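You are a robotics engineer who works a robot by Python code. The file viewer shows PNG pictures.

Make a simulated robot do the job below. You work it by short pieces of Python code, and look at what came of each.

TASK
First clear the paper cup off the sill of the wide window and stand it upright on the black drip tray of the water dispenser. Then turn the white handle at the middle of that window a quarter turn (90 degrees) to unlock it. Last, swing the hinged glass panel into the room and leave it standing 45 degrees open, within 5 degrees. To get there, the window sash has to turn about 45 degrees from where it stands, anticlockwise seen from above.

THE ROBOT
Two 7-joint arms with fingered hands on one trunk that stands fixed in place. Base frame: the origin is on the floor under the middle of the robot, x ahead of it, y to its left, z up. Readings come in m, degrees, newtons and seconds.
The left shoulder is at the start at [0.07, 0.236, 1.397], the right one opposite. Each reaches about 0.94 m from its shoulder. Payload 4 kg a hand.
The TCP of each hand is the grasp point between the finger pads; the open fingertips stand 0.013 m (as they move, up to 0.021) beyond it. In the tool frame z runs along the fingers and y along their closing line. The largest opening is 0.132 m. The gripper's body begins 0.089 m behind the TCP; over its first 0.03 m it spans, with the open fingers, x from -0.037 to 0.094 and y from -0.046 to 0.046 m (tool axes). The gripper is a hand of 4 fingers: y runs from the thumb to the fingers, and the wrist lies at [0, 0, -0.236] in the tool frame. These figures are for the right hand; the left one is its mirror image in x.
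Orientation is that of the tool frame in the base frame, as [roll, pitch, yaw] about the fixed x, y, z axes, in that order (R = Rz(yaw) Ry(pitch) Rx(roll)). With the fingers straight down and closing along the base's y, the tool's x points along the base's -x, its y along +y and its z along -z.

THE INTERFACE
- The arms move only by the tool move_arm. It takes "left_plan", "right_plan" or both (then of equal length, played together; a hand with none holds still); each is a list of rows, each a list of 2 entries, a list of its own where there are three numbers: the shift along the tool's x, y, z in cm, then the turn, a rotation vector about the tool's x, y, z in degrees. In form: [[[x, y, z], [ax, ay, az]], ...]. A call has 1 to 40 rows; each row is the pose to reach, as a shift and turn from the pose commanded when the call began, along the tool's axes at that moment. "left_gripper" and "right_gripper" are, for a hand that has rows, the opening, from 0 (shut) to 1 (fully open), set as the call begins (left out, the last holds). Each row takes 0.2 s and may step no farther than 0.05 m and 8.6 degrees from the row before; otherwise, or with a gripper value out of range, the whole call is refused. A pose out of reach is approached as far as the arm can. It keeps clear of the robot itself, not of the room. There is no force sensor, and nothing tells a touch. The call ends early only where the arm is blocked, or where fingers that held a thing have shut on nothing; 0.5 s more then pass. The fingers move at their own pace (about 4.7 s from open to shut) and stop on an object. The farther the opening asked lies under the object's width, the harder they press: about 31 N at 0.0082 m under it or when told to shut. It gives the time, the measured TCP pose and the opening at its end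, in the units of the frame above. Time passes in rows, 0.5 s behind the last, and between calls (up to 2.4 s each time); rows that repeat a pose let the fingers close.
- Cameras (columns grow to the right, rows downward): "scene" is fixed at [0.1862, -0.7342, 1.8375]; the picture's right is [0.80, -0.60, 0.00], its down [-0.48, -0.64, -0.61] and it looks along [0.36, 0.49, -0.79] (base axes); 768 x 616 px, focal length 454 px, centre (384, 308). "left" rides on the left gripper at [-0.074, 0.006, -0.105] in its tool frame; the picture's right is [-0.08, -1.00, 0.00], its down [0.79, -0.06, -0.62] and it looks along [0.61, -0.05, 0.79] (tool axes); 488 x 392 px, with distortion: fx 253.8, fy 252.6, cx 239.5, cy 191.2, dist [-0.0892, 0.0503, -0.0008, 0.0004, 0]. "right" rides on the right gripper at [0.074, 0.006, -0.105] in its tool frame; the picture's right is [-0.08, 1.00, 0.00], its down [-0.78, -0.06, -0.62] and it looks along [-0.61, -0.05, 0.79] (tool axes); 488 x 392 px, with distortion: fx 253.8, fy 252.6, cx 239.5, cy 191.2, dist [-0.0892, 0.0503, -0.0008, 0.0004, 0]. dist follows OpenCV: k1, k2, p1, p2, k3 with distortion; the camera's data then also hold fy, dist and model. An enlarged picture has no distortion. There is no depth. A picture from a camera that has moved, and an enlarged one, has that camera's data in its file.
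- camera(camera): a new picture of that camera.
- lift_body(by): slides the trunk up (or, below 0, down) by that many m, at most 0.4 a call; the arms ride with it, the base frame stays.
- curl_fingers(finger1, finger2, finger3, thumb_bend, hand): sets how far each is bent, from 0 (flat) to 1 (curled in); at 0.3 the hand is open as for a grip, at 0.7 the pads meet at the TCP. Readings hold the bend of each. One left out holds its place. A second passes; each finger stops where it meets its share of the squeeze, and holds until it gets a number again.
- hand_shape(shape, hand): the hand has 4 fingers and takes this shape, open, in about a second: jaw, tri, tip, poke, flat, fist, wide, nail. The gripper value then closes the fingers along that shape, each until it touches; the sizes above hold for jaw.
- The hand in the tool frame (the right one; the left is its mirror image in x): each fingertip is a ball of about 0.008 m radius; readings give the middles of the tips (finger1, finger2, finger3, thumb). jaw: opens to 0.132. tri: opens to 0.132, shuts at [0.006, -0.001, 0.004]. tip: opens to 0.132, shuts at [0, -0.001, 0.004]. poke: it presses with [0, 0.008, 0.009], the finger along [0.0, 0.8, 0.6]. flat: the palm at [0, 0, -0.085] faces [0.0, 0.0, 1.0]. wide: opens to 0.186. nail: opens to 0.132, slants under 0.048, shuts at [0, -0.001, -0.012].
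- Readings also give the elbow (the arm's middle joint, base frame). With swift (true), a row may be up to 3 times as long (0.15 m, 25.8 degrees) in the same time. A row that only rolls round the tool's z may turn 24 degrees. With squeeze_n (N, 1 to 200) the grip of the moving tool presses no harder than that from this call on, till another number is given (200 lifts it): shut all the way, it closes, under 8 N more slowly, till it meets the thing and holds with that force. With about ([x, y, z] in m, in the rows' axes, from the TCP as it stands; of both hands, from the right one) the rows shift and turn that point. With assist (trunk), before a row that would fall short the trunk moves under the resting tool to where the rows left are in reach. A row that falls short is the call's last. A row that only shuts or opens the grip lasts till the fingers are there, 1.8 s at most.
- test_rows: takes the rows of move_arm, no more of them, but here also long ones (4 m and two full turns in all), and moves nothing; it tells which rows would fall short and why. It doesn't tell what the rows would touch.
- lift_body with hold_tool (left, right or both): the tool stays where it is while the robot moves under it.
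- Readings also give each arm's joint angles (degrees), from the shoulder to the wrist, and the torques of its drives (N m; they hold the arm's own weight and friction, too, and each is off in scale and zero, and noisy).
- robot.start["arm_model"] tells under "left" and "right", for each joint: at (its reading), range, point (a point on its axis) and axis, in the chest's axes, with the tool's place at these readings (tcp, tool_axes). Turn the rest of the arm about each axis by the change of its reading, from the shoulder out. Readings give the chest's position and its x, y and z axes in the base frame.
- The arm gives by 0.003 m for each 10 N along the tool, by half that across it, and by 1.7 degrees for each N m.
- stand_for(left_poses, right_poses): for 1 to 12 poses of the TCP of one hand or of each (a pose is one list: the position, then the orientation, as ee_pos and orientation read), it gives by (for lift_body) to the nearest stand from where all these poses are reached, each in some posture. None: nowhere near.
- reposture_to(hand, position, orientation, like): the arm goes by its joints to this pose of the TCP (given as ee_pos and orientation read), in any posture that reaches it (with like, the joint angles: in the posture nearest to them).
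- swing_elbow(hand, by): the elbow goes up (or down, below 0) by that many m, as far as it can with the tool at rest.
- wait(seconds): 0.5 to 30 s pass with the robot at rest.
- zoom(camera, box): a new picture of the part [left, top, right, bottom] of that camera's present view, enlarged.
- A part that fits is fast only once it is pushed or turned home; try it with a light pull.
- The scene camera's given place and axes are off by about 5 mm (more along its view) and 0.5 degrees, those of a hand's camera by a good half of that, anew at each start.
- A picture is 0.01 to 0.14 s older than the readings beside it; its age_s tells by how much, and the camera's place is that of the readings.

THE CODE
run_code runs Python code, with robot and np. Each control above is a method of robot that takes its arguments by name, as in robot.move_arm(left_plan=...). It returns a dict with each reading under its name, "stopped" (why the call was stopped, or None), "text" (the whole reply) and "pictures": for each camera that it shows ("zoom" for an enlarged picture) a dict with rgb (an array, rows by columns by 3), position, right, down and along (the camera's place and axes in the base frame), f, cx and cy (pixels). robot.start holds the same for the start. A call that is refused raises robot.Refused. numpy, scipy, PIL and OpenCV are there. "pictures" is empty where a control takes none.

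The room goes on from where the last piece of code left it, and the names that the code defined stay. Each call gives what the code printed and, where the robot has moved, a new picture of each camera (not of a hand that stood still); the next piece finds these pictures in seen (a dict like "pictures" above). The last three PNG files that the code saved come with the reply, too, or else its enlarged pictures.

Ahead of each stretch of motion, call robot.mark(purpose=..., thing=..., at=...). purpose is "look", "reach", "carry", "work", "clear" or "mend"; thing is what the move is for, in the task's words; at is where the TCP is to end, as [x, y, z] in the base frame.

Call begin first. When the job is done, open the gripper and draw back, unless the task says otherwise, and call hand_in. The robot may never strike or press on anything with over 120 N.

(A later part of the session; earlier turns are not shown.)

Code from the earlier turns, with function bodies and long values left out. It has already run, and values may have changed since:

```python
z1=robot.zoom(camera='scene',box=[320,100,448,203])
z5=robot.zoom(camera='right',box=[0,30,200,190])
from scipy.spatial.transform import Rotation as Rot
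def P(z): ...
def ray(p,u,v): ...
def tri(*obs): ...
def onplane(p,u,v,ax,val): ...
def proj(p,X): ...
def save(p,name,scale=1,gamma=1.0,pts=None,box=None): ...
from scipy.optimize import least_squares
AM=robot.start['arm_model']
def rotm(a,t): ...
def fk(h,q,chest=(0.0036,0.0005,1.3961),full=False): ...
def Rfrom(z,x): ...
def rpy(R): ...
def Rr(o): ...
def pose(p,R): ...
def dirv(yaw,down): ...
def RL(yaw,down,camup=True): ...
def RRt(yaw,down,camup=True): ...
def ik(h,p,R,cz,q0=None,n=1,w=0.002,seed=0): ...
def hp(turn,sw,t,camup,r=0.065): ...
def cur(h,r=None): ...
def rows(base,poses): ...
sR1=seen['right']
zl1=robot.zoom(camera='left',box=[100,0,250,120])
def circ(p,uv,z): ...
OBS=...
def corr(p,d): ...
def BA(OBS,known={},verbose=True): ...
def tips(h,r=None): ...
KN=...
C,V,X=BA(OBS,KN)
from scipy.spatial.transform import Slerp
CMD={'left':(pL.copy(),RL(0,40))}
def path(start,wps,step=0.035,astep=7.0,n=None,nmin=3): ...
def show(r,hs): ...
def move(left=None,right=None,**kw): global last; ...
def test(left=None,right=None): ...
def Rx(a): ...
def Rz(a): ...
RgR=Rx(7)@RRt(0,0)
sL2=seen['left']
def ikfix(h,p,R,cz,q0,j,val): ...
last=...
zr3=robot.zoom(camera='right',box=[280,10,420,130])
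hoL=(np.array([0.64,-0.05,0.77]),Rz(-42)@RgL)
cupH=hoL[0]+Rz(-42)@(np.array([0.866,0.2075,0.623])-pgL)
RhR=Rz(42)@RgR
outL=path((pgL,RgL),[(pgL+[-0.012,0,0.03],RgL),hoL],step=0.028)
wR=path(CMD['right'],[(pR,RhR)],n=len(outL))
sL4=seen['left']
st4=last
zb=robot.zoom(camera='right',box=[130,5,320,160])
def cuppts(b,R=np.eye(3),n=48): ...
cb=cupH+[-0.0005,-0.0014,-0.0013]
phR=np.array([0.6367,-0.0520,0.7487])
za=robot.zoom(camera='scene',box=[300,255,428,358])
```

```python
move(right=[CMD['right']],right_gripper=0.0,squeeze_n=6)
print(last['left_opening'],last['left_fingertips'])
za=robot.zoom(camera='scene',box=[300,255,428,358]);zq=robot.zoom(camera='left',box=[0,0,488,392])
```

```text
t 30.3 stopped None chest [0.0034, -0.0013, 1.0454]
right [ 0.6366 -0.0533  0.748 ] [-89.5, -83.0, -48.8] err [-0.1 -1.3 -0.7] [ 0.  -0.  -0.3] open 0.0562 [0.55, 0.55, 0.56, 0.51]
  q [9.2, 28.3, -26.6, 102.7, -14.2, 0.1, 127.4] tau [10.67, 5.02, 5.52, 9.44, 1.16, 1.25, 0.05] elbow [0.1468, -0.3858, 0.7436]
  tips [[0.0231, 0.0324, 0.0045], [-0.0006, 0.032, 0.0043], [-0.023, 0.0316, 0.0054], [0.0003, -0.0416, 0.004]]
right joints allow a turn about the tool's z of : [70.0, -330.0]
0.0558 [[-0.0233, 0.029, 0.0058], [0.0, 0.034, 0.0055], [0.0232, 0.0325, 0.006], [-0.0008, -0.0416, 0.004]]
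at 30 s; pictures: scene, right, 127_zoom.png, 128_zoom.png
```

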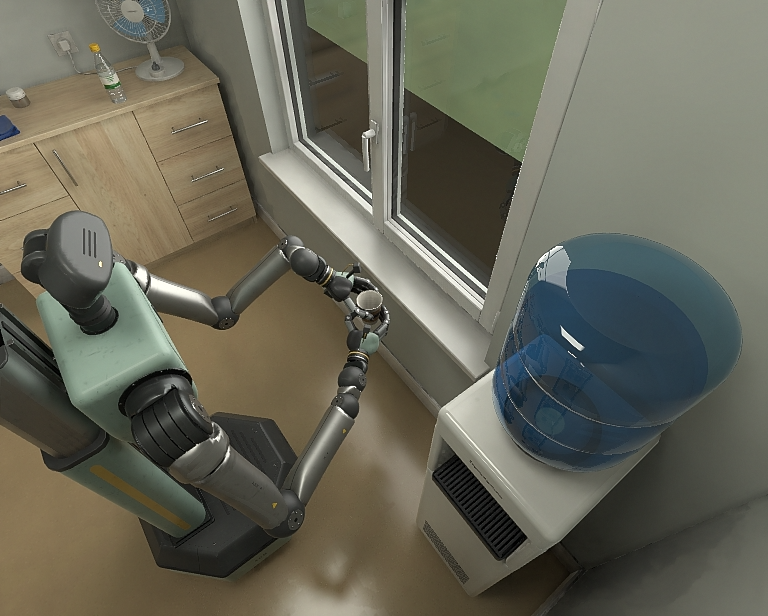

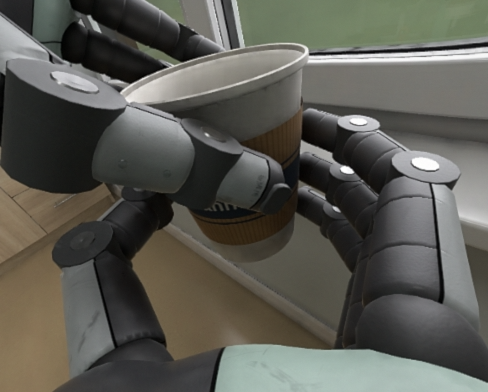

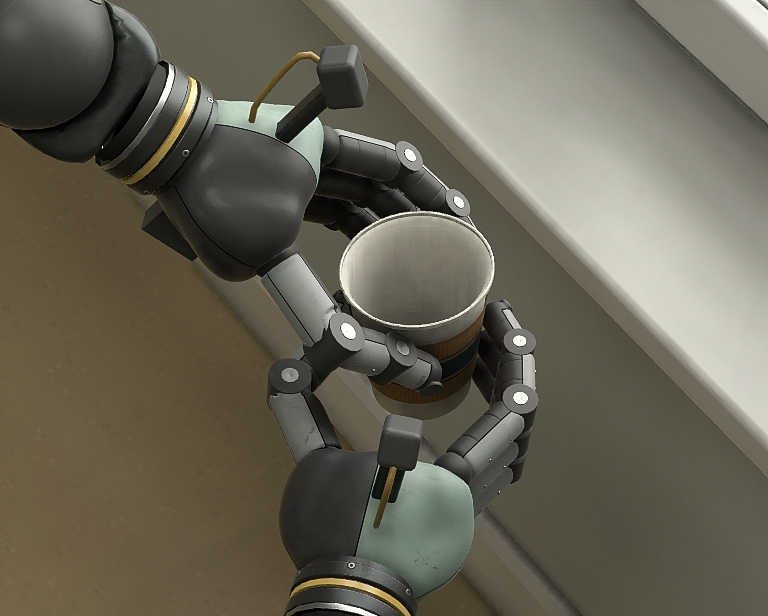

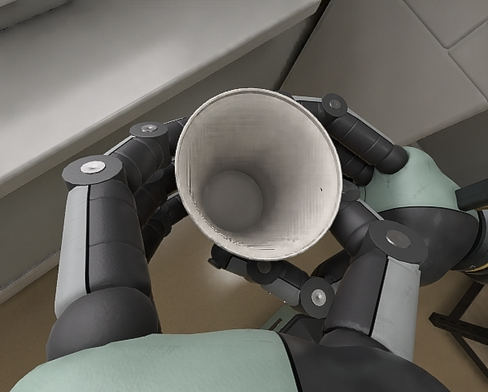

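```python
z1c=corr(z1,C['s'])
print(onplane(z1c,316,197,0,0.912),onplane(z1c,267,213,0,0.866),onplane(z1c,281,422,0,0.872))
piv=np.array([0.87,0.285,1.075]);hinge=np.array([0.913,-0.30,0])
def hp(turn,sw,t,phi,camup,r=0.075):
    A=Rx(-turn);B=Rz(sw)
    return hinge+B@(piv+A@np.array([0,0,-r])-hinge),B@A@RL(phi,t,camup)
import time;t0=time.time()
rgL=np.array(AM['left']['range'])
for cu in (True,False):
 for czz in (1.3,1.38):
  for t in (20,35):
   for phi in (0,20,35):
        q=[45,25,-30,60,-20,-40,110 if cu else -40];out=[];mm=999;emax=0
        for tu,sw in((0,0),(45,0),(90,0),(90,15),(90,30),(90,46)):
            p,R=hp(tu,sw,t,phi,cu);o=ik('left',p,R,czz,q0=q);q=o[0];out.append(o);mm=min(mm,np.minimum(q-rgL[:,0],rgL[:,1]-q).min());emax=max(emax,o[1])
        print(cu,czz,t,phi,'margin',mm,'err',emax,out[0][0],out[2][0],out[-1][0],out[-1][2])
print(time.time()-t0)
```

```text
[0.912  0.3056 1.0551] [0.866  0.2825 1.0749] [0.872  0.2868 0.9477]
True 1.3 20 0 margin 1.0 err 0.0001 [ 35.  11.  -7.  68.  -6. -31. 106.] [ 44. -13.  45.  61. -43. -27. 153.] [ -8. -22. -53. 105.  71.  11. 148.] [0.05 0.08 0.99]
True 1.3 20 20 margin 1.0 err 0.0174 [ 40.   9. -26.  62.  28. -38. 108.] [ 49. -17.  44.  68. -28. -54. 154.] [ -2. -22. -55. 114.  83.  -9. 144.] [0.08 0.08 0.99]
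True 1.3 20 35 margin 1.0 err 0.0444 [ 51.   4. -42.  43.  45. -44. 118.] [ 57. -18.  43.  65.   1. -68. 138.] [ -3. -22. -52. 121.  83. -21. 144.] [0.08 0.08 0.99]
True 1.3 35 0 margin 1.0 err 0.0001 [ 42.   9.  -3.  64. -13. -50. 105.] [ 61.  -9.  80.  41. -53. -54. 129.] [-11. -10. -53. 118.  60.  -2. 147.] [0.03 0.15 0.97]
True 1.3 35 20 margin 1.0 err 0.0318 [ 46.   7. -19.  60.  20. -54. 106.] [ 63. -14.  71.  53. -35. -68. 137.] [ -8. -19. -52. 124.  71. -19. 142.] [0.04 0.1  0.98]
True 1.3 35 35 margin 1.0 err 0.1645 [ 55.   3. -32.  44.  36. -57. 114.] [ 87.  -8.  95.  38.  54. -54.  57.] [130. -22. 146. 140.  83. -40. -16.] [0.34 0.12 1.49]
True 1.38 20 0 margin 1.0 err 0.0001 [ 34.  10.  -9.  56.  -3. -19. 104.] [ 46. -11.  56.  45. -45. -22. 138.] [-12. -22. -46.  95.  66.  17. 160.] [0.03 0.09 1.07]
True 1.38 20 20 margin 1.0 err 0.0001 [ 40.   5. -25.  48.  27. -25. 111.] [ 46. -15.  47.  59. -29. -45. 149.] [ -5. -22. -52. 104.  81.  -7. 155.] [0.06 0.08 1.07]
True 1.38 20 35 margin 1.0 err 0.0176 [ 54.   0. -53.  23.  36. -38. 141.] [ 53. -16.  46.  59.  -8. -60. 140.] [ -4. -22. -49. 112.  83. -22. 152.] [0.07 0.08 1.07]
True 1.38 35 0 margin 1.0 err 0 [ 41.   9.  -6.  54.  -9. -39. 104.] [ 60.  -3.  95.  24. -39. -55. 101.] [-15.  -9. -47. 108.  54.   6. 159.] [0.   0.16 1.05]
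True 1.38 35 20 margin 1.0 err 0.0164 [ 44.   5. -20.  49.  19. -43. 109.] [ 59.  -9.  72.  41. -34. -60. 130.] [-12. -12. -49. 116.  62. -15. 159.] [0.02 0.14 1.05]
True 1.38 35 35 margin 1.0 err 0.1678 [ 55.   0. -33.  30.  30. -46. 125.] [ 79.  -5.  97.  31.  42. -54.  63.] [112. -22. 146. 127.  83. -49. -13.] [0.38 0.12 1.48]
False 1.3 20 0 margin 1.0 err 0.0001 [ 47.  32. -47.  68.  -3. -29. -34.] [ 45.  31. -44.  67.   1.  -0.  49.] [ -7. -22. -53. 105.  72.  11. -32.] [0.05 0.08 0.99]
False 1.3 20 20 margin 1.0 err 0.0464 [ 51.  24. -57.  63.  18. -49. -35.] [ 52.  32. -40.  69. -25. -16.  61.] [  69.   22.  -98.  124.    0. -114.  114.] [0.38 0.34 1.18]
False 1.3 20 35 margin 1.0 err 0.0322 [ 58.  15. -68.  49.  27. -61. -28.] [ 65.  31. -47.  59. -43. -18.  75.] [  55.   22.  -79.  125.    0. -114.  105.] [0.35 0.34 1.11]
False 1.3 35 0 margin 14.0 err 0 [ 57.  31. -47.  62. -27. -36. -22.] [ 51.  31. -44.  54. -15.  21.  47.] [ -9.  -9. -54. 118.  62.  -2. -32.] [0.04 0.16 0.96]
False 1.3 35 20 margin 5.0 err 0.0001 [ 63.  26. -60.  59. -22. -54.  -4.] [ 61.  34. -50.  54. -31.  10.  64.] [ -7. -18. -53. 124.  71. -19. -38.] [0.05 0.1  0.98]
False 1.3 35 35 margin 5.0 err 0 [ 69.  18. -67.  48. -25. -63.  12.] [ 73.  31. -60.  44. -43.  12.  75.] [  57.   25.  -83.  131.   -5. -110.  113.] [0.35 0.36 1.13]
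False 1.38 20 0 margin 3.0 err 0 [ 45.  27. -52.  56.   5. -20. -35.] [ 44.  26. -49.  54.   7.  10.  49.] [ -9. -20. -49.  94.  70.  15. -19.] [0.04 0.09 1.06]
False 1.38 20 20 margin 1.0 err 0.0001 [ 50.  19. -63.  49.  21. -40. -28.] [ 48.  29. -44.  61. -17.  -9.  56.] [ -5. -22. -52. 104.  81.  -7. -25.] [0.06 0.08 1.07]
False 1.38 20 35 margin 1.0 err 0.0103 [ 60.  10. -81.  34.  14. -55.  -3.] [ 59.  28. -48.  54. -35. -14.  69.] [  55.   19.  -90.  117.    0. -114.  115.] [0.35 0.32 1.19]
False 1.38 35 0 margin 17.0 err 0 [ 53.  27. -51.  53. -17. -29. -27.] [ 52.  25. -53.  38.  -5.  32.  50.] [-11.  -6. -52. 107.  60.   3. -19.] [0.02 0.18 1.04]
False 1.38 35 20 margin 13.0 err 0 [ 56.  21. -59.  50.  -8. -47. -14.] [ 58.  29. -53.  44. -25.  17.  59.] [-10. -10. -51. 116.  65. -17. -20.] [0.03 0.15 1.04]
False 1.38 35 35 margin 11.0 err 0 [ 61.  12. -64.  37.  -5. -56.  -5.] [ 70.  28. -69.  37. -33.  20.  76.] [  64.   25. -100.  124.   -6. -104.  130.] [0.36 0.36 1.23]
18.129875898361206
at 30 s; pictures: none, as the robot has not moved
```

```python
def ik2(p,R,cz,q0,w=0.002):
    rg=rgL;mid=rg.mean(1);half=(rg[:,1]-rg[:,0])/2
    def f(q):
        pp,RR,pts=fk('left',q,(0.0036,0.0005,cz),True)
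        return np.r_[pp-p,0.2*Rot.from_matrix(RR@R.T).as_rotvec(),w*((q-mid)/half)**5,0.2*min(0,pts[3][1]-0.27)]
    r=least_squares(f,np.clip(np.array(q0,float),rg[:,0]+1.1,rg[:,1]-1.1),bounds=(rg[:,0]+1,rg[:,1]-1),max_nfev=150)
    pts=fk('left',r.x,(0.0036,0.0005,cz),True)[2]
    return r.x.round(0),round(np.linalg.norm(r.fun[:6]),4),pts[3].round(2),pts[5].round(2),np.minimum(r.x-rg[:,0],rg[:,1]-r.x).min().round(0)
for czz in (1.2,1.3,1.38):
  for t in (35,45):
   for phi in (0,20,35):
        p,R=hp(90,46,t,phi,False)
        ds=[np.linalg.norm(a-b[:,2]*0.236-[0.069,0.236,czz]).round(3) for a,b in (hp(tu,0,t,phi,False) for tu in (0,45,90))]
        print(czz,t,phi,*ds)
        for q in ([-10,10,-50,116,65,-17,-20],[55,25,-80,125,0,-105,100]): print('     ',*ik2(p,R,czz,q))
```

```text
1.2 35 0 0.613 0.62 0.63
      [ 10.  -6. -66. 127.  83. -14. -45.] 0.0107 [0.14 0.17 0.87] [ 0.28 -0.01  1.06] 1.0
      [  95.   21. -114.  134.   -0. -114.  113.] 0.034 [0.4  0.33 1.22] [0.3  0.02 1.09] 1.0
1.2 35 20 0.623 0.622 0.632
      [  4. -20. -58. 131.  83. -23. -51.] 0.0211 [0.11 0.09 0.89] [ 0.29 -0.    1.11] 1.0
      [  73.   26.  -89.  135.    0. -114.  103.] 0.018 [0.38 0.36 1.11] [0.3  0.01 1.14] 1.0
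1.2 35 35 0.649 0.643 0.652
      [  3. -22. -53. 135.  83. -32. -47.] 0.0484 [0.11 0.08 0.89] [0.29 0.02 1.12] 1.0
      [  54.   22.  -66.  136.   -0. -114.   93.] 0.0128 [0.35 0.34 1.02] [0.31 0.02 1.18] 1.0
1.2 45 0 0.637 0.647 0.662
      [ 15.   2. -68. 133.  83. -25. -42.] 0.0062 [0.17 0.22 0.87] [0.28 0.03 1.07] 1.0
      [ 100.   19. -121.  136.   -0. -114.  120.] 0.0066 [0.4  0.32 1.24] [0.28 0.03 1.08] 1.0
1.2 45 20 0.645 0.649 0.663
      [  9.  -9. -58. 137.  83. -36. -44.] 0.0192 [0.14 0.15 0.87] [0.29 0.04 1.11] 1.0
      [  72.   29.  -88.  139.   -8. -109.  110.] 0.0 [0.37 0.37 1.1 ] [0.29 0.03 1.13] 5.0
1.2 45 35 0.667 0.666 0.68
      [  6. -18. -51. 139.  83. -44. -45.] 0.0335 [0.12 0.11 0.88] [0.29 0.05 1.12] 1.0
      [  53.   27.  -67.  140.    0. -106.   94.] 0.0 [0.34 0.37 1.02] [0.3  0.04 1.17] 4.0
1.3 35 0 0.631 0.641 0.657
      [  7.   2. -69. 116.  83. -11. -26.] 0.0052 [0.13 0.22 0.96] [ 0.28 -0.01  1.07] 1.0
      [  91.   13. -128.  125.   -0. -114.  128.] 0.0347 [0.41 0.29 1.29] [0.3  0.01 1.1 ] 1.0
1.3 35 20 0.641 0.636 0.649
      [  3.  -6. -61. 124.  83. -25. -30.] 0.012 [0.11 0.17 0.96] [ 0.29 -0.    1.13] 1.0
      [  77.   21. -108.  128.   -0. -114.  122.] 0.006 [0.39 0.33 1.22] [ 0.29 -0.01  1.14] 1.0
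1.3 35 35 0.666 0.651 0.662
      [  1. -14. -53. 128.  83. -35. -34.] 0.021 [0.09 0.13 0.97] [0.3  0.02 1.16] 1.0
      [  60.   26.  -87.  131.   -0. -110.  112.] 0.0 [0.35 0.36 1.14] [0.31 0.   1.19] 5.0
1.3 45 0 0.65 0.664 0.687
      [ 10.  10. -72. 122.  79. -19. -22.] 0.0002 [0.14 0.27 0.96] [0.28 0.02 1.07] 5.0
      [  97.    9. -135.  127.   -2. -114.  136.] 0.012 [0.42 0.27 1.32] [0.29 0.03 1.08] 1.0
1.3 45 20 0.658 0.659 0.68
      [  9.   5. -66. 129.  83. -35. -22.] 0.0049 [0.14 0.23 0.96] [0.29 0.03 1.13] 1.0
      [  80.   25. -110.  132.  -16. -107.  138.] 0.0 [0.39 0.35 1.23] [0.29 0.03 1.13] 8.0
1.3 45 35 0.679 0.672 0.691
      [  8.  -0. -58. 133.  83. -47. -22.] 0.0128 [0.13 0.21 0.96] [0.3  0.05 1.16] 1.0
      [ 68.  33. -95. 135.  -6. -98. 124.] 0.0 [0.36 0.4  1.18] [0.3  0.04 1.17] 9.0
1.38 35 0 0.657 0.668 0.689
      [  7.   5. -71. 104.  83.  -9. -11.] 0.0032 [0.12 0.23 1.04] [ 0.28 -0.02  1.07] 1.0
      [  84.    7. -134.  115.   -3. -114.  137.] 0.0313 [0.41 0.26 1.32] [0.3 0.  1.1] 1.0
1.38 35 20 0.666 0.657 0.673
      [  5.   1. -65. 115.  83. -26. -13.] 0.0061 [0.11 0.21 1.03] [ 0.29 -0.01  1.14] 1.0
      [  74.   16. -116.  119.   -8. -113.  138.] 0.0001 [0.39 0.31 1.27] [ 0.29 -0.01  1.14] 2.0
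1.38 35 35 0.69 0.669 0.68
      [  3.  -2. -58. 120.  83. -39. -15.] 0.0109 [0.11 0.19 1.04] [0.31 0.01 1.18] 1.0
      [  66.   25. -103.  124.   -1. -104.  128.] 0.0 [0.37 0.35 1.24] [0.31 0.   1.19] 11.0
1.38 45 0 0.671 0.688 0.718
      [ -0.  10. -64. 112.  67.  -9.  -9.] 0.0 [0.08 0.27 1.03] [0.28 0.02 1.08] 17.0
      [  86.    6. -138.  117.  -13. -114.  149.] 0.0128 [0.42 0.25 1.34] [0.29 0.03 1.09] 1.0
1.38 45 20 0.679 0.678 0.704
      [  6.  10. -67. 119.  75. -30.  -5.] 0.0001 [0.12 0.27 1.04] [0.29 0.03 1.13] 9.0
      [  83.   16. -126.  123.  -14. -106.  153.] 0.0001 [0.41 0.31 1.32] [0.29 0.03 1.13] 9.0
1.38 45 35 0.699 0.688 0.711
      [ 10.  10. -66. 124.  81. -46.  -1.] 0.0003 [0.14 0.27 1.04] [0.3  0.04 1.17] 3.0
      [  82.   25. -121.  128.   -4.  -95.  146.] 0.0 [0.39 0.36 1.32] [0.3  0.04 1.17] 16.0
at 30 s; pictures: none, as the robot has not moved
```

```python
pLw=np.array([0.76,0.245,0.83]);RLw=RL(22,42,False)
robot.mark(purpose='clear',thing='paper cup',at=pLw.tolist())
move(left=[CMD['left']],left_gripper=0.78)
print(last['right_opening'],last['right_fingertips'])
za=robot.zoom(camera='scene',box=[300,255,428,358]);sR5=robot.camera(camera='right')['pictures']['right'];save(sR5,'a.png',2,0.7);save(za,'b.png')
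```

```text
t 32.3 stopped None chest [0.0034, -0.0013, 1.0454]
left [ 0.6398 -0.0511  0.7687] [-169.3, 49.2, 146.2] err [-0.2 -1.1 -1.3] [0.2 0.2 0. ] open 0.1027 [0.39, 0.39, 0.39, 0.39]
  q [31.4, -6.2, -6.4, 95.3, -80.0, -62.0, 148.8] tau [23.64, -3.66, 0.82, 9.89, 0.81, 0.4, -0.07] elbow [0.275, 0.1988, 0.767]
  tips [[-0.0231, 0.059, 0.0047], [0.0004, 0.0589, 0.0051], [0.0228, 0.0594, 0.005], [0.0008, -0.0616, 0.0043]]
left joints allow a turn about the tool's z of : [360.0, -30.0]
0.0548 [[0.0231, 0.0324, 0.0045], [-0.0006, 0.032, 0.0043], [-0.0239, 0.0315, 0.005], [0.0001, -0.0416, 0.0032]]
at 32 s; pictures: scene, left, a.png, b.png
```

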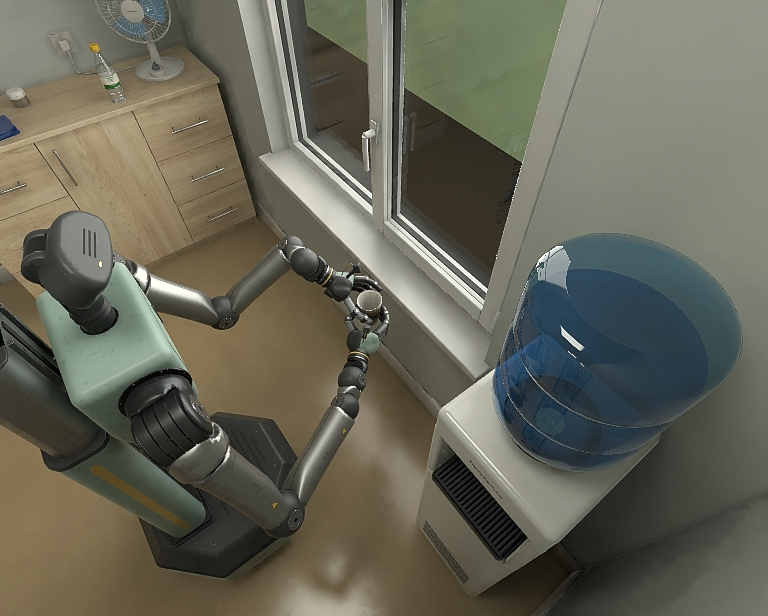

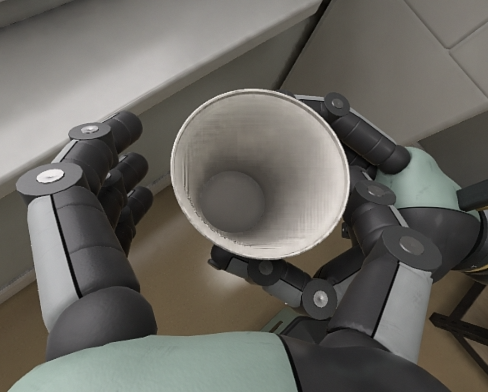

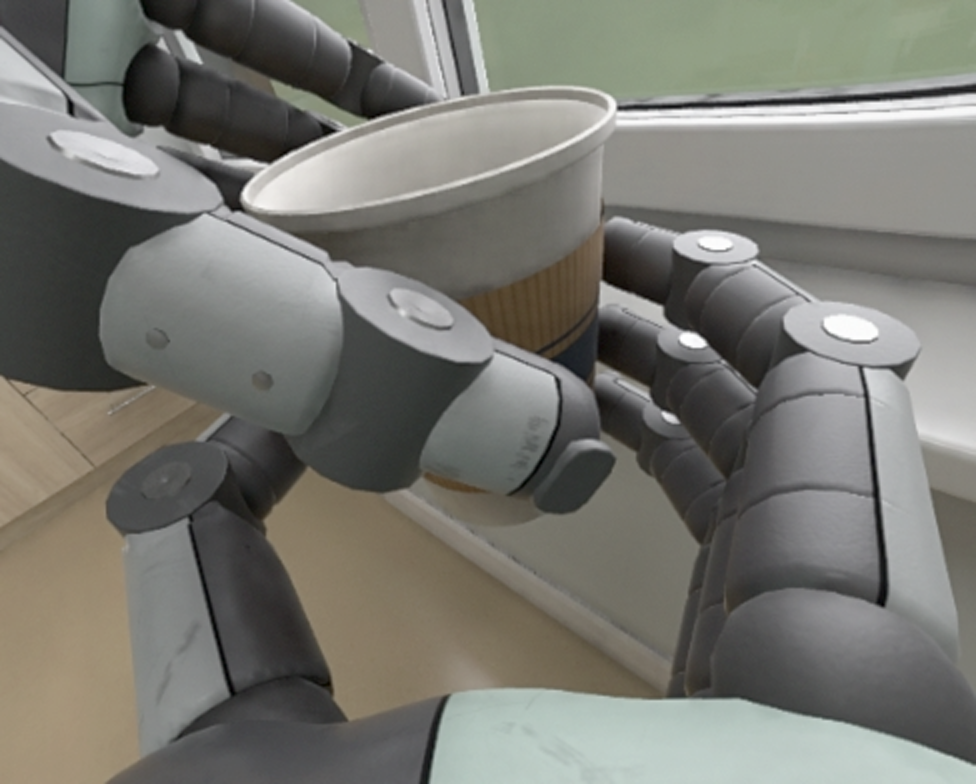

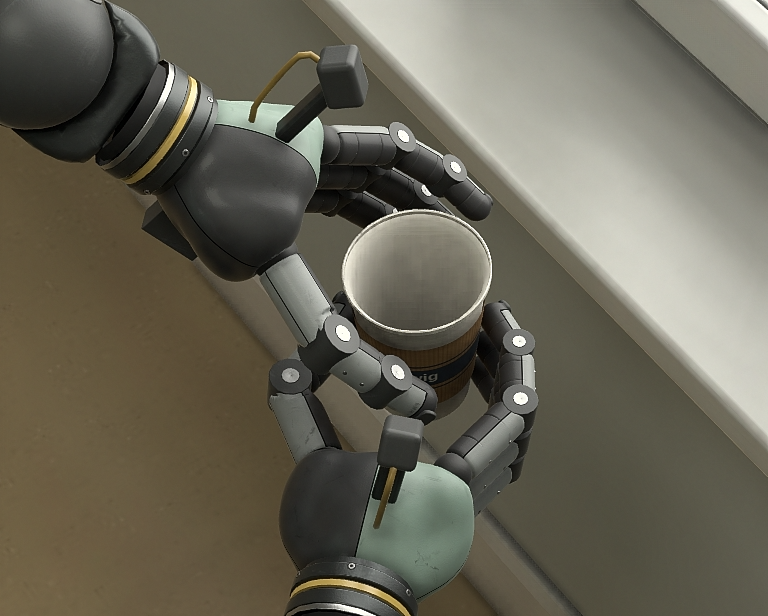

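```python
p0,R0c=CMD['left']
pb=p0-dirv(-42,40)*0.09+dirv(-132,0)*0.003
Rmid=RL(-10,42)@Rz(90)
NL=34
aL=path(CMD['left'],[(pb,R0c)],n=6)
aL=[(p0+(pb-p0)*s,R0c) for s in (0.12,0.36,0.66,1.0)]
bL=path((pb,R0c),[(np.array([0.65,0.16,0.845]),Rmid),(pLw,RLw)],n=28)
pPre=np.array([0.41,-0.605,0.745]);RPre=Rz(-12)@RgR
bR=path(CMD['right'],[(np.array([0.49,-0.28,0.748]),Rz(12)@RgR),(np.array([0.415,-0.46,0.746]),Rz(-5)@RgR),(pPre,RPre)],n=28)
PL=aL+bL;PR=[CMD['right']]*4+bR
def steps(Pp): 
    return max(np.linalg.norm(a[0]-b[0]) for a,b in zip(Pp,Pp[1:])),max(np.degrees(Rot.from_matrix(a[1].T@b[1]).magnitude()) for a,b in zip(Pp,Pp[1:]))
print(steps(PL),steps(PR))
test(left=PL,right=PR)
# clearance of right hand to the dispenser corner
for p,R in bR[8::2]:
    pts=p+np.array([[0,0.075,-0.045],[0,0.045,0.01],[0,0,0.04],[0,0.03,0.03]])@R.T
    print(p.round(3),np.hypot(np.maximum(0.495-pts[:,0],0),np.maximum(pts[:,1]+0.475,0)).min().round(3))
```

```text
(np.float64(0.030616995280399375), np.float64(5.65713255154036)) (np.float64(0.023812473054350542), np.float64(2.5473801239214713))
left hand would fall short: row 3, 4, 5, 6, 7, 8, 9 (row 3: joint 5, 7 at its end (1 is at the shoulder); short by 0.011 m and 0.0 degrees; another posture of the arm reaches the last pose; with assist the robot looks for a place from which the rows are in reach)
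left fingertips at the last pose, as now bent (base frame): [[0.771, 0.186, 0.81], [0.786, 0.192, 0.827], [0.8, 0.197, 0.844], [0.74, 0.304, 0.827]]
right fingertips at the last pose, as now bent (base frame): [[0.408, -0.64, 0.764], [0.408, -0.637, 0.741], [0.409, -0.633, 0.718], [0.421, -0.566, 0.75]]
[ 0.526 -0.214  0.748] 0.175
[ 0.503 -0.254  0.748] 0.138
[ 0.482 -0.295  0.748] 0.108
[ 0.46  -0.336  0.748] 0.093
[ 0.438 -0.378  0.747] 0.069
[ 0.422 -0.422  0.746] 0.05
[ 0.415 -0.466  0.746] 0.041
[ 0.412 -0.511  0.746] 0.043
[ 0.411 -0.557  0.745] 0.045
[ 0.41  -0.597  0.745] 0.046
at 32 s; pictures: scene
```

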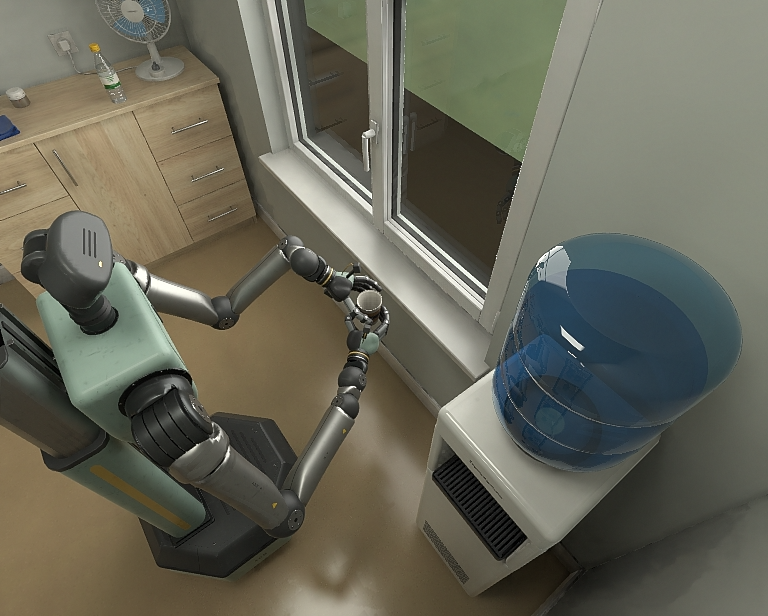

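```python
for tl,yw in ((30,-42),(25,-40),(20,-38)):
    Rb=Rz(yw)@Rx(-7)@RL(0,tl)
    sl=Slerp([0,1],Rot.from_matrix([R0c,Rb]))
    aL=[(p0+(pb-p0)*s,sl(s).as_matrix()) for s in (0.12,0.36,0.66,1.0)]
    Rmid=RL(-10,30)@Rz(90)
    bL=path((pb,Rb),[(np.array([0.65,0.16,0.845]),Rmid),(pLw,RLw)],n=28)
    PL=aL+bL
    t=robot.test_rows(left_plan=rows(CMD['left'],PL),right_plan=rows(CMD['right'],PR))['text'].split('\n')[0];print(tl,t,steps(PL))
    if t.startswith('every'):break
```

```text
30 every row is in reach (np.float64(0.030616995280399375), np.float64(6.030127619399643))
at 32 s; pictures: scene
```

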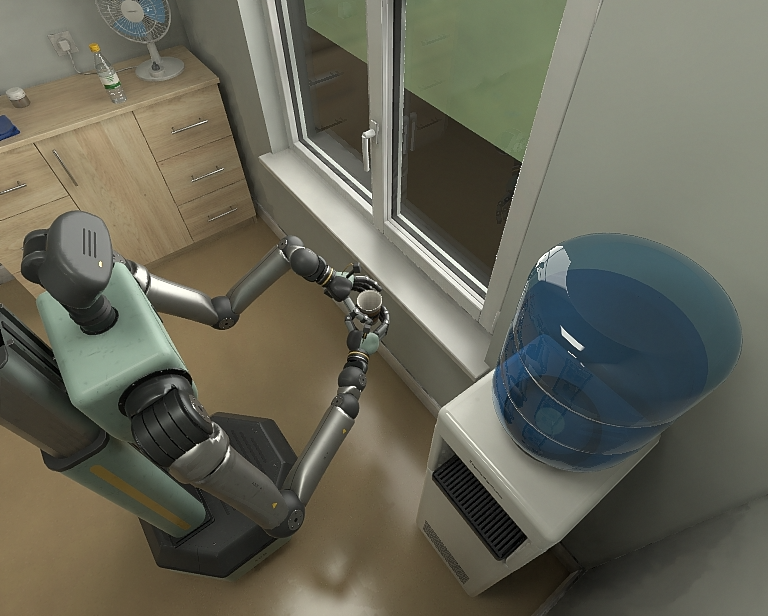

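```python
r=move(left=aL)
if not r['stopped']:
    robot.mark(purpose='carry',thing='paper cup',at=[0.555,-0.63,0.705])
    move(left=bL,right=bR,left_gripper=0.42)
```

```text
t 33.6 stopped None chest [0.0032, -0.0008, 1.0458]
left [ 0.5864 -0.0052  0.8271] [-166.3, 59.1, 150.2] err [-0.4  0.9 -0.8] [0.1 0.1 0.4] open 0.1029 [0.39, 0.39, 0.39, 0.39]
  q [27.5, 11.3, -12.9, 117.9, -78.4, -47.4, 167.2] tau [19.97, 0.25, 4.75, 7.89, 1.24, 0.32, -0.09] elbow [0.2544, 0.2986, 0.7585]
  tips [[-0.0231, 0.059, 0.0047], [0.0004, 0.0589, 0.0051], [0.0228, 0.0594, 0.005], [0.0004, -0.0622, 0.0024]]
left joints allow a turn about the tool's z of : [360.0, -10.0]
t 39.6 stopped None chest [0.002, -0.002, 1.0456]
left [0.7622 0.2462 0.8303] [-179.9, -47.7, 22.0] err [2.2 1.2 0.3] [-0.1  0.3  0.1] open 0.0551 [0.53, 0.53, 0.53, 0.53]
  q [87.4, 32.6, -82.2, 82.6, -76.2, -47.6, 62.8] tau [30.23, 0.5, 12.32, 1.54, 0.63, -0.5, 0.0] elbow [0.3786, 0.3967, 1.037]
  tips [[-0.0225, 0.0349, 0.0053], [-0.0001, 0.0349, 0.0049], [0.0225, 0.0346, 0.0053], [-0.0003, -0.0379, 0.0045]]
right [ 0.4112 -0.606   0.7444] [-91.1, -82.9, -100.7] err [ 1.2 -1.  -0.6] [0.1 0.1 0.2] open 0.0547 [0.56, 0.56, 0.56, 0.51]
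  q [-50.5, 28.9, 36.6, 110.8, 3.8, 13.6, 143.1] tau [-3.04, 12.46, 8.07, 7.71, 1.73, 0.77, 0.08] elbow [-0.1416, -0.419, 0.8385]
  tips [[0.0231, 0.0324, 0.0045], [-0.0006, 0.032, 0.0043], [-0.0239, 0.0315, 0.005], [0.0001, -0.0416, 0.0032]]
left joints allow a turn about the tool's z of : [260.0, -320.0]
right joints allow a turn about the tool's z of : [40.0, -330.0]
at 40 s; pictures: scene, right, left
```

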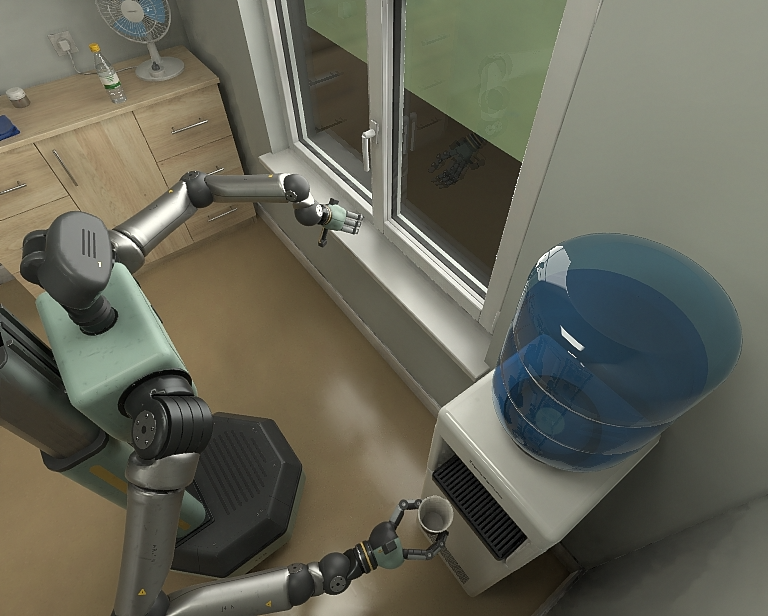

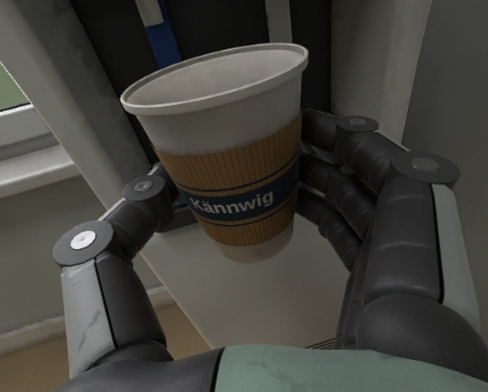

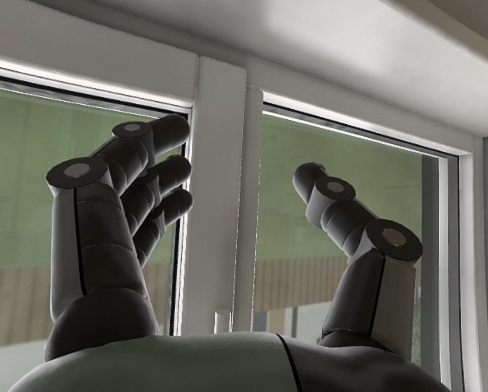

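```python
sR6=seen['right'];sL6=seen['left'];st6=last
zr6=robot.zoom(camera='right',box=[70,0,350,225])
zl6=robot.zoom(camera='left',box=[180,285,265,353])
zs6=robot.zoom(camera='scene',box=[385,440,545,570])
save(sR6,'a.png',2.5,0.5);save(zr6,'b.png',2.2,0.45);save(zs6,'c.png',1.5,0.6)
```

```text
at 40 s; pictures: a.png, b.png, c.png
```

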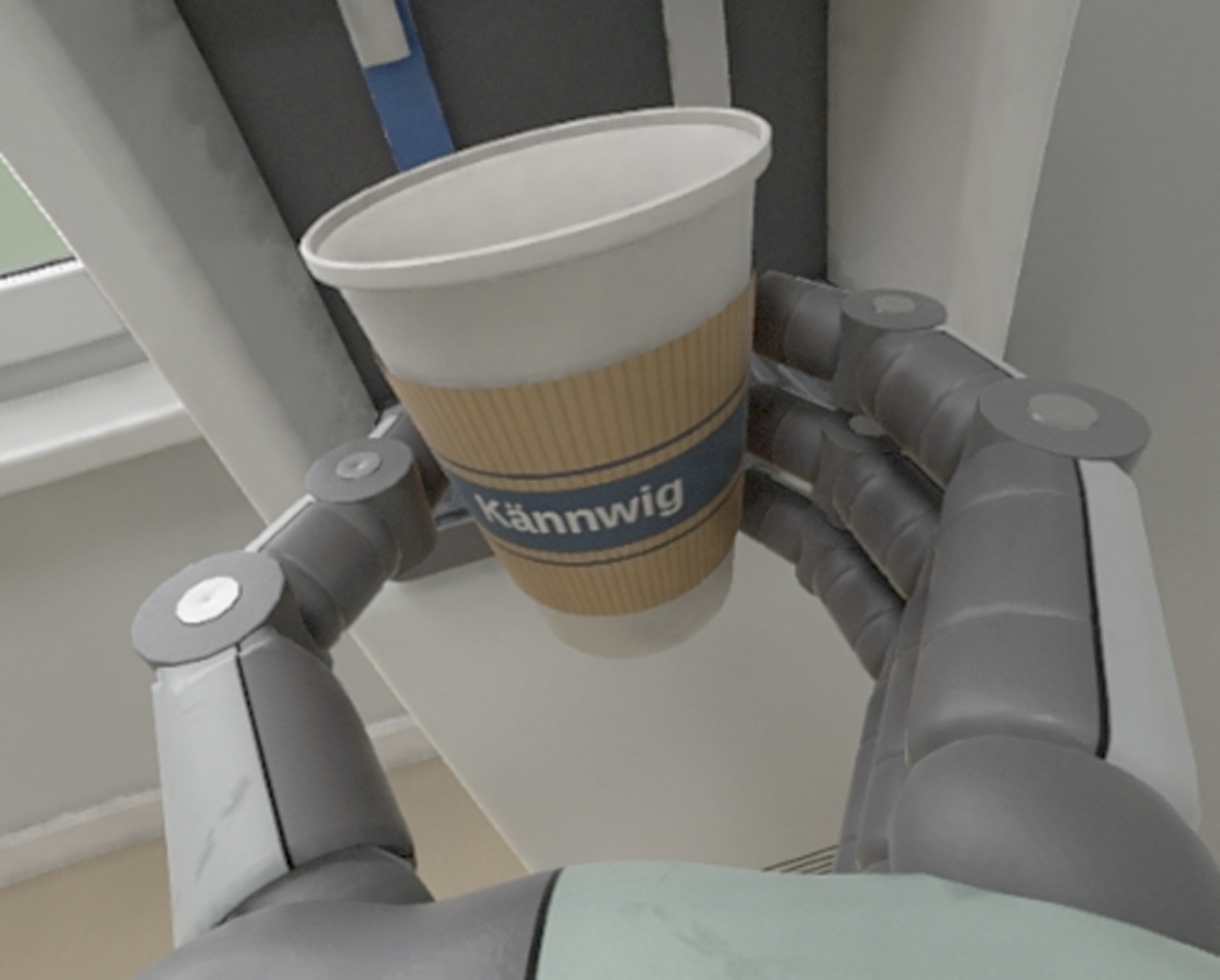

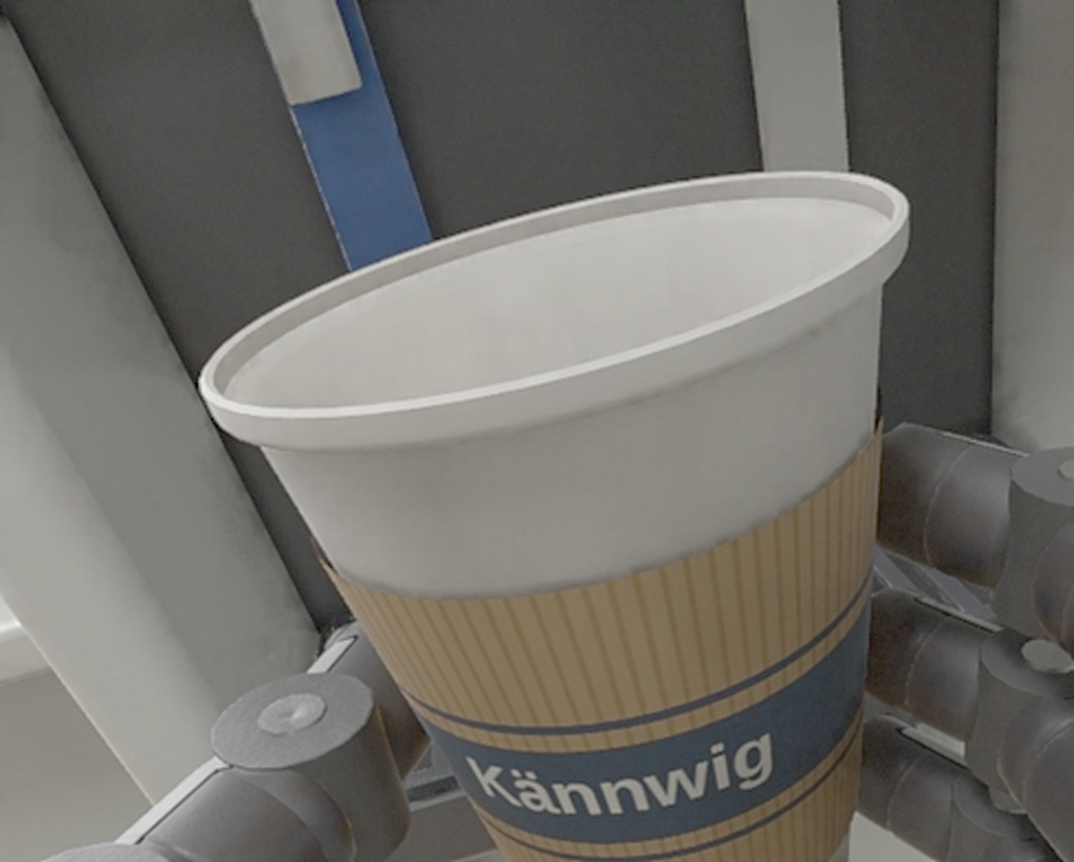

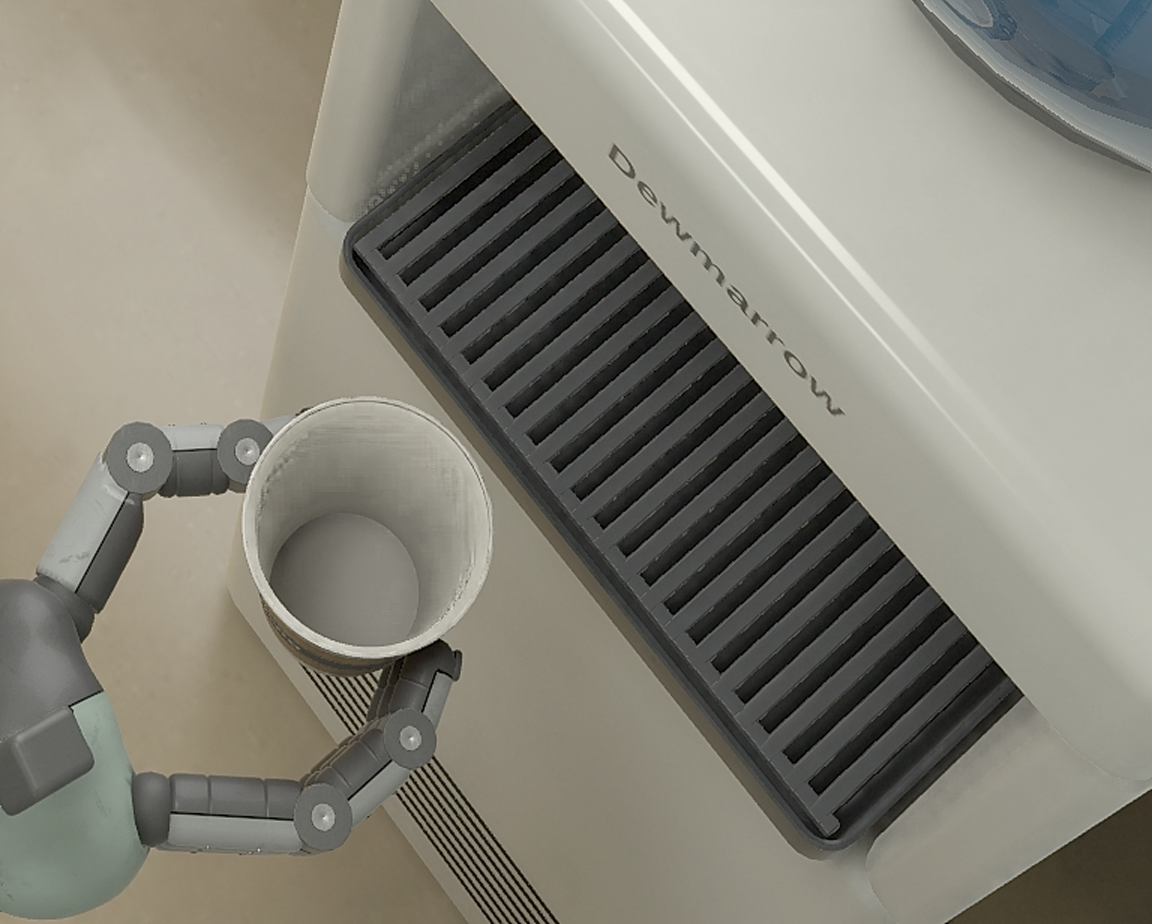

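```python
OBS['htop'].append(('r',4,zr3,275,53));OBS['hbot'].append(('r',4,zr3,262,224));OBS['sj'].append(('r',4,zr3,144,301))
OBS['tray1'].append(('r',2,sR1,43,155))
KN['rth4']=(tips('right',st4)[3],.001);KN['rf16']=(tips('right',st6)[0],.001)
za4=dict(P(za));za4['cx']=(384-300+.0)*5.98+1;OBS['rf16']=[('s',0,zs6,433/1.5,664/1.5)];KN.pop('rth4')
OBS['stile'].append(('l',5,sL6,246.5,68.5))
OBS['joint2']=[('l',3,zl1,387,187),('l',5,sL6,199.5,56),('l',6,sL2,172,106)]
C,V,X=BA(OBS,KN)
r6=corr(sR6,C['r']);s6=corr(zs6,C['s'])
print('cam',r6['position'])
print('back left',onplane(r6,175/2.5,0,1,-0.505),onplane(r6,380/2.5,410/2.5,1,-0.505))
print('back right',onplane(r6,830/2.5,0,1,-0.757),onplane(r6,828/2.5,280/2.5,1,-0.757))
for x in (0.57,0.59,0.61,0.63):
    print(x,'blue',onplane(r6,415/2.5,120/2.5,0,x),'white',onplane(r6,700/2.5,70/2.5,0,x),'spout',onplane(r6,386/2.5,62/2.5,0,x))
print('outer edges',onplane(r6,150/2.5,357/2.5,0,0.52),onplane(r6,1040/2.5,165/2.5,0,0.515))
print('tray front lower',onplane(r6,440/2.5,572/2.5,0,0.495),'upper',onplane(r6,450/2.5,520/2.5,0,0.497))
for z in (0.655,0.66,0.665,0.67): print(z,onplane(s6,355/1.5,245/1.5,2,z),onplane(s6,828/1.5,838/1.5,2,z),onplane(s6,520/1.5,108/1.5,2,z))
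save(sR1,'a.png',8,0.5,box=(0,130,100,210));save(z5,'b.png',4,0.5,box=(70,130,330,270));save(sR6,'c.png',5,0.45,box=(130,100,380,260))
```

```text
cost 14.940942102495821
s [-1.1  1.7  3.7] [-0.06 -0.26  0.28]
r [-5.1  3.1  0.6] [-0.04  0.05  0.1 ]
l [-1.2 -0.6 -2.1] [0.06 0.   0.04]
sillc [ 0.7923 -0.3678  0.6244]
sillw [ 0.8518 -0.342   0.629 ]
htop [ 0.9111 -0.3022  0.7863]
hbot [ 0.9098 -0.303   0.7062]
sj [ 0.9178 -0.2406  0.6673]
tray1 [ 0.4963 -0.5124  0.6602]
tray2 [ 0.4944 -0.7501  0.6665]
dtop [ 0.514  -0.4866  0.9711]
v1 [ 0.5013 -0.5259  0.1939]
v2 [ 0.5005 -0.7361  0.2028]
stile [0.9143 0.3156 0.6688]
rimA [0.8631 0.2484 0.7206]
rimB [0.8648 0.1727 0.7183]
rimC [0.9027 0.2107 0.7188]
rimD [0.8258 0.2108 0.7194]
lf1 [0.7782 0.3043 0.7808]
lth [0.7639 0.1541 0.7629]
rth [ 0.3821 -0.2253  0.9275]
rth0 [ 0.3827 -0.2223  1.2783]
rf10 [ 0.3598 -0.0732  1.2776]
rf16 [ 0.4084 -0.6416  0.7633]
joint2 [0.9125 0.2546 0.6731]
cam [ 0.30407844 -0.5935778   0.81458163]
back left [ 0.6051 -0.505   0.8443] [ 0.6128 -0.505   0.6637]
back right [ 0.6117 -0.757   0.794 ] [ 0.6117 -0.757   0.6665]
0.57 blue [ 0.57   -0.5747  0.7926] white [ 0.57   -0.6825  0.7849] spout [ 0.57   -0.5716  0.8119]
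0.59 blue [ 0.59   -0.5733  0.791 ] white [ 0.59   -0.6892  0.7826] spout [ 0.59   -0.5699  0.8117]
0.61 blue [ 0.61   -0.5719  0.7893] white [ 0.61   -0.6959  0.7804] spout [ 0.61   -0.5683  0.8115]
0.63 blue [ 0.63   -0.5705  0.7877] white [ 0.63   -0.7026  0.7782] spout [ 0.63   -0.5666  0.8113]
outer edges [ 0.52   -0.4688  0.7517] [ 0.515  -0.7889  0.7351]
tray front lower [ 0.495  -0.5317  0.6456] upper [ 0.497  -0.5439  0.6678]
0.655 [ 0.4995 -0.5132  0.655 ] [ 0.4987 -0.7481  0.655 ] [ 0.5803 -0.512   0.655 ]
0.66 [ 0.4982 -0.5141  0.66  ] [ 0.4973 -0.748   0.66  ] [ 0.5786 -0.5129  0.66  ]
0.665 [ 0.4968 -0.5151  0.665 ] [ 0.496  -0.7479  0.665 ] [ 0.5769 -0.5139  0.665 ]
0.67 [ 0.4955 -0.516   0.67  ] [ 0.4947 -0.7479  0.67  ] [ 0.5753 -0.5148  0.67  ]
at 40 s; pictures: a.png, b.png, c.png
```

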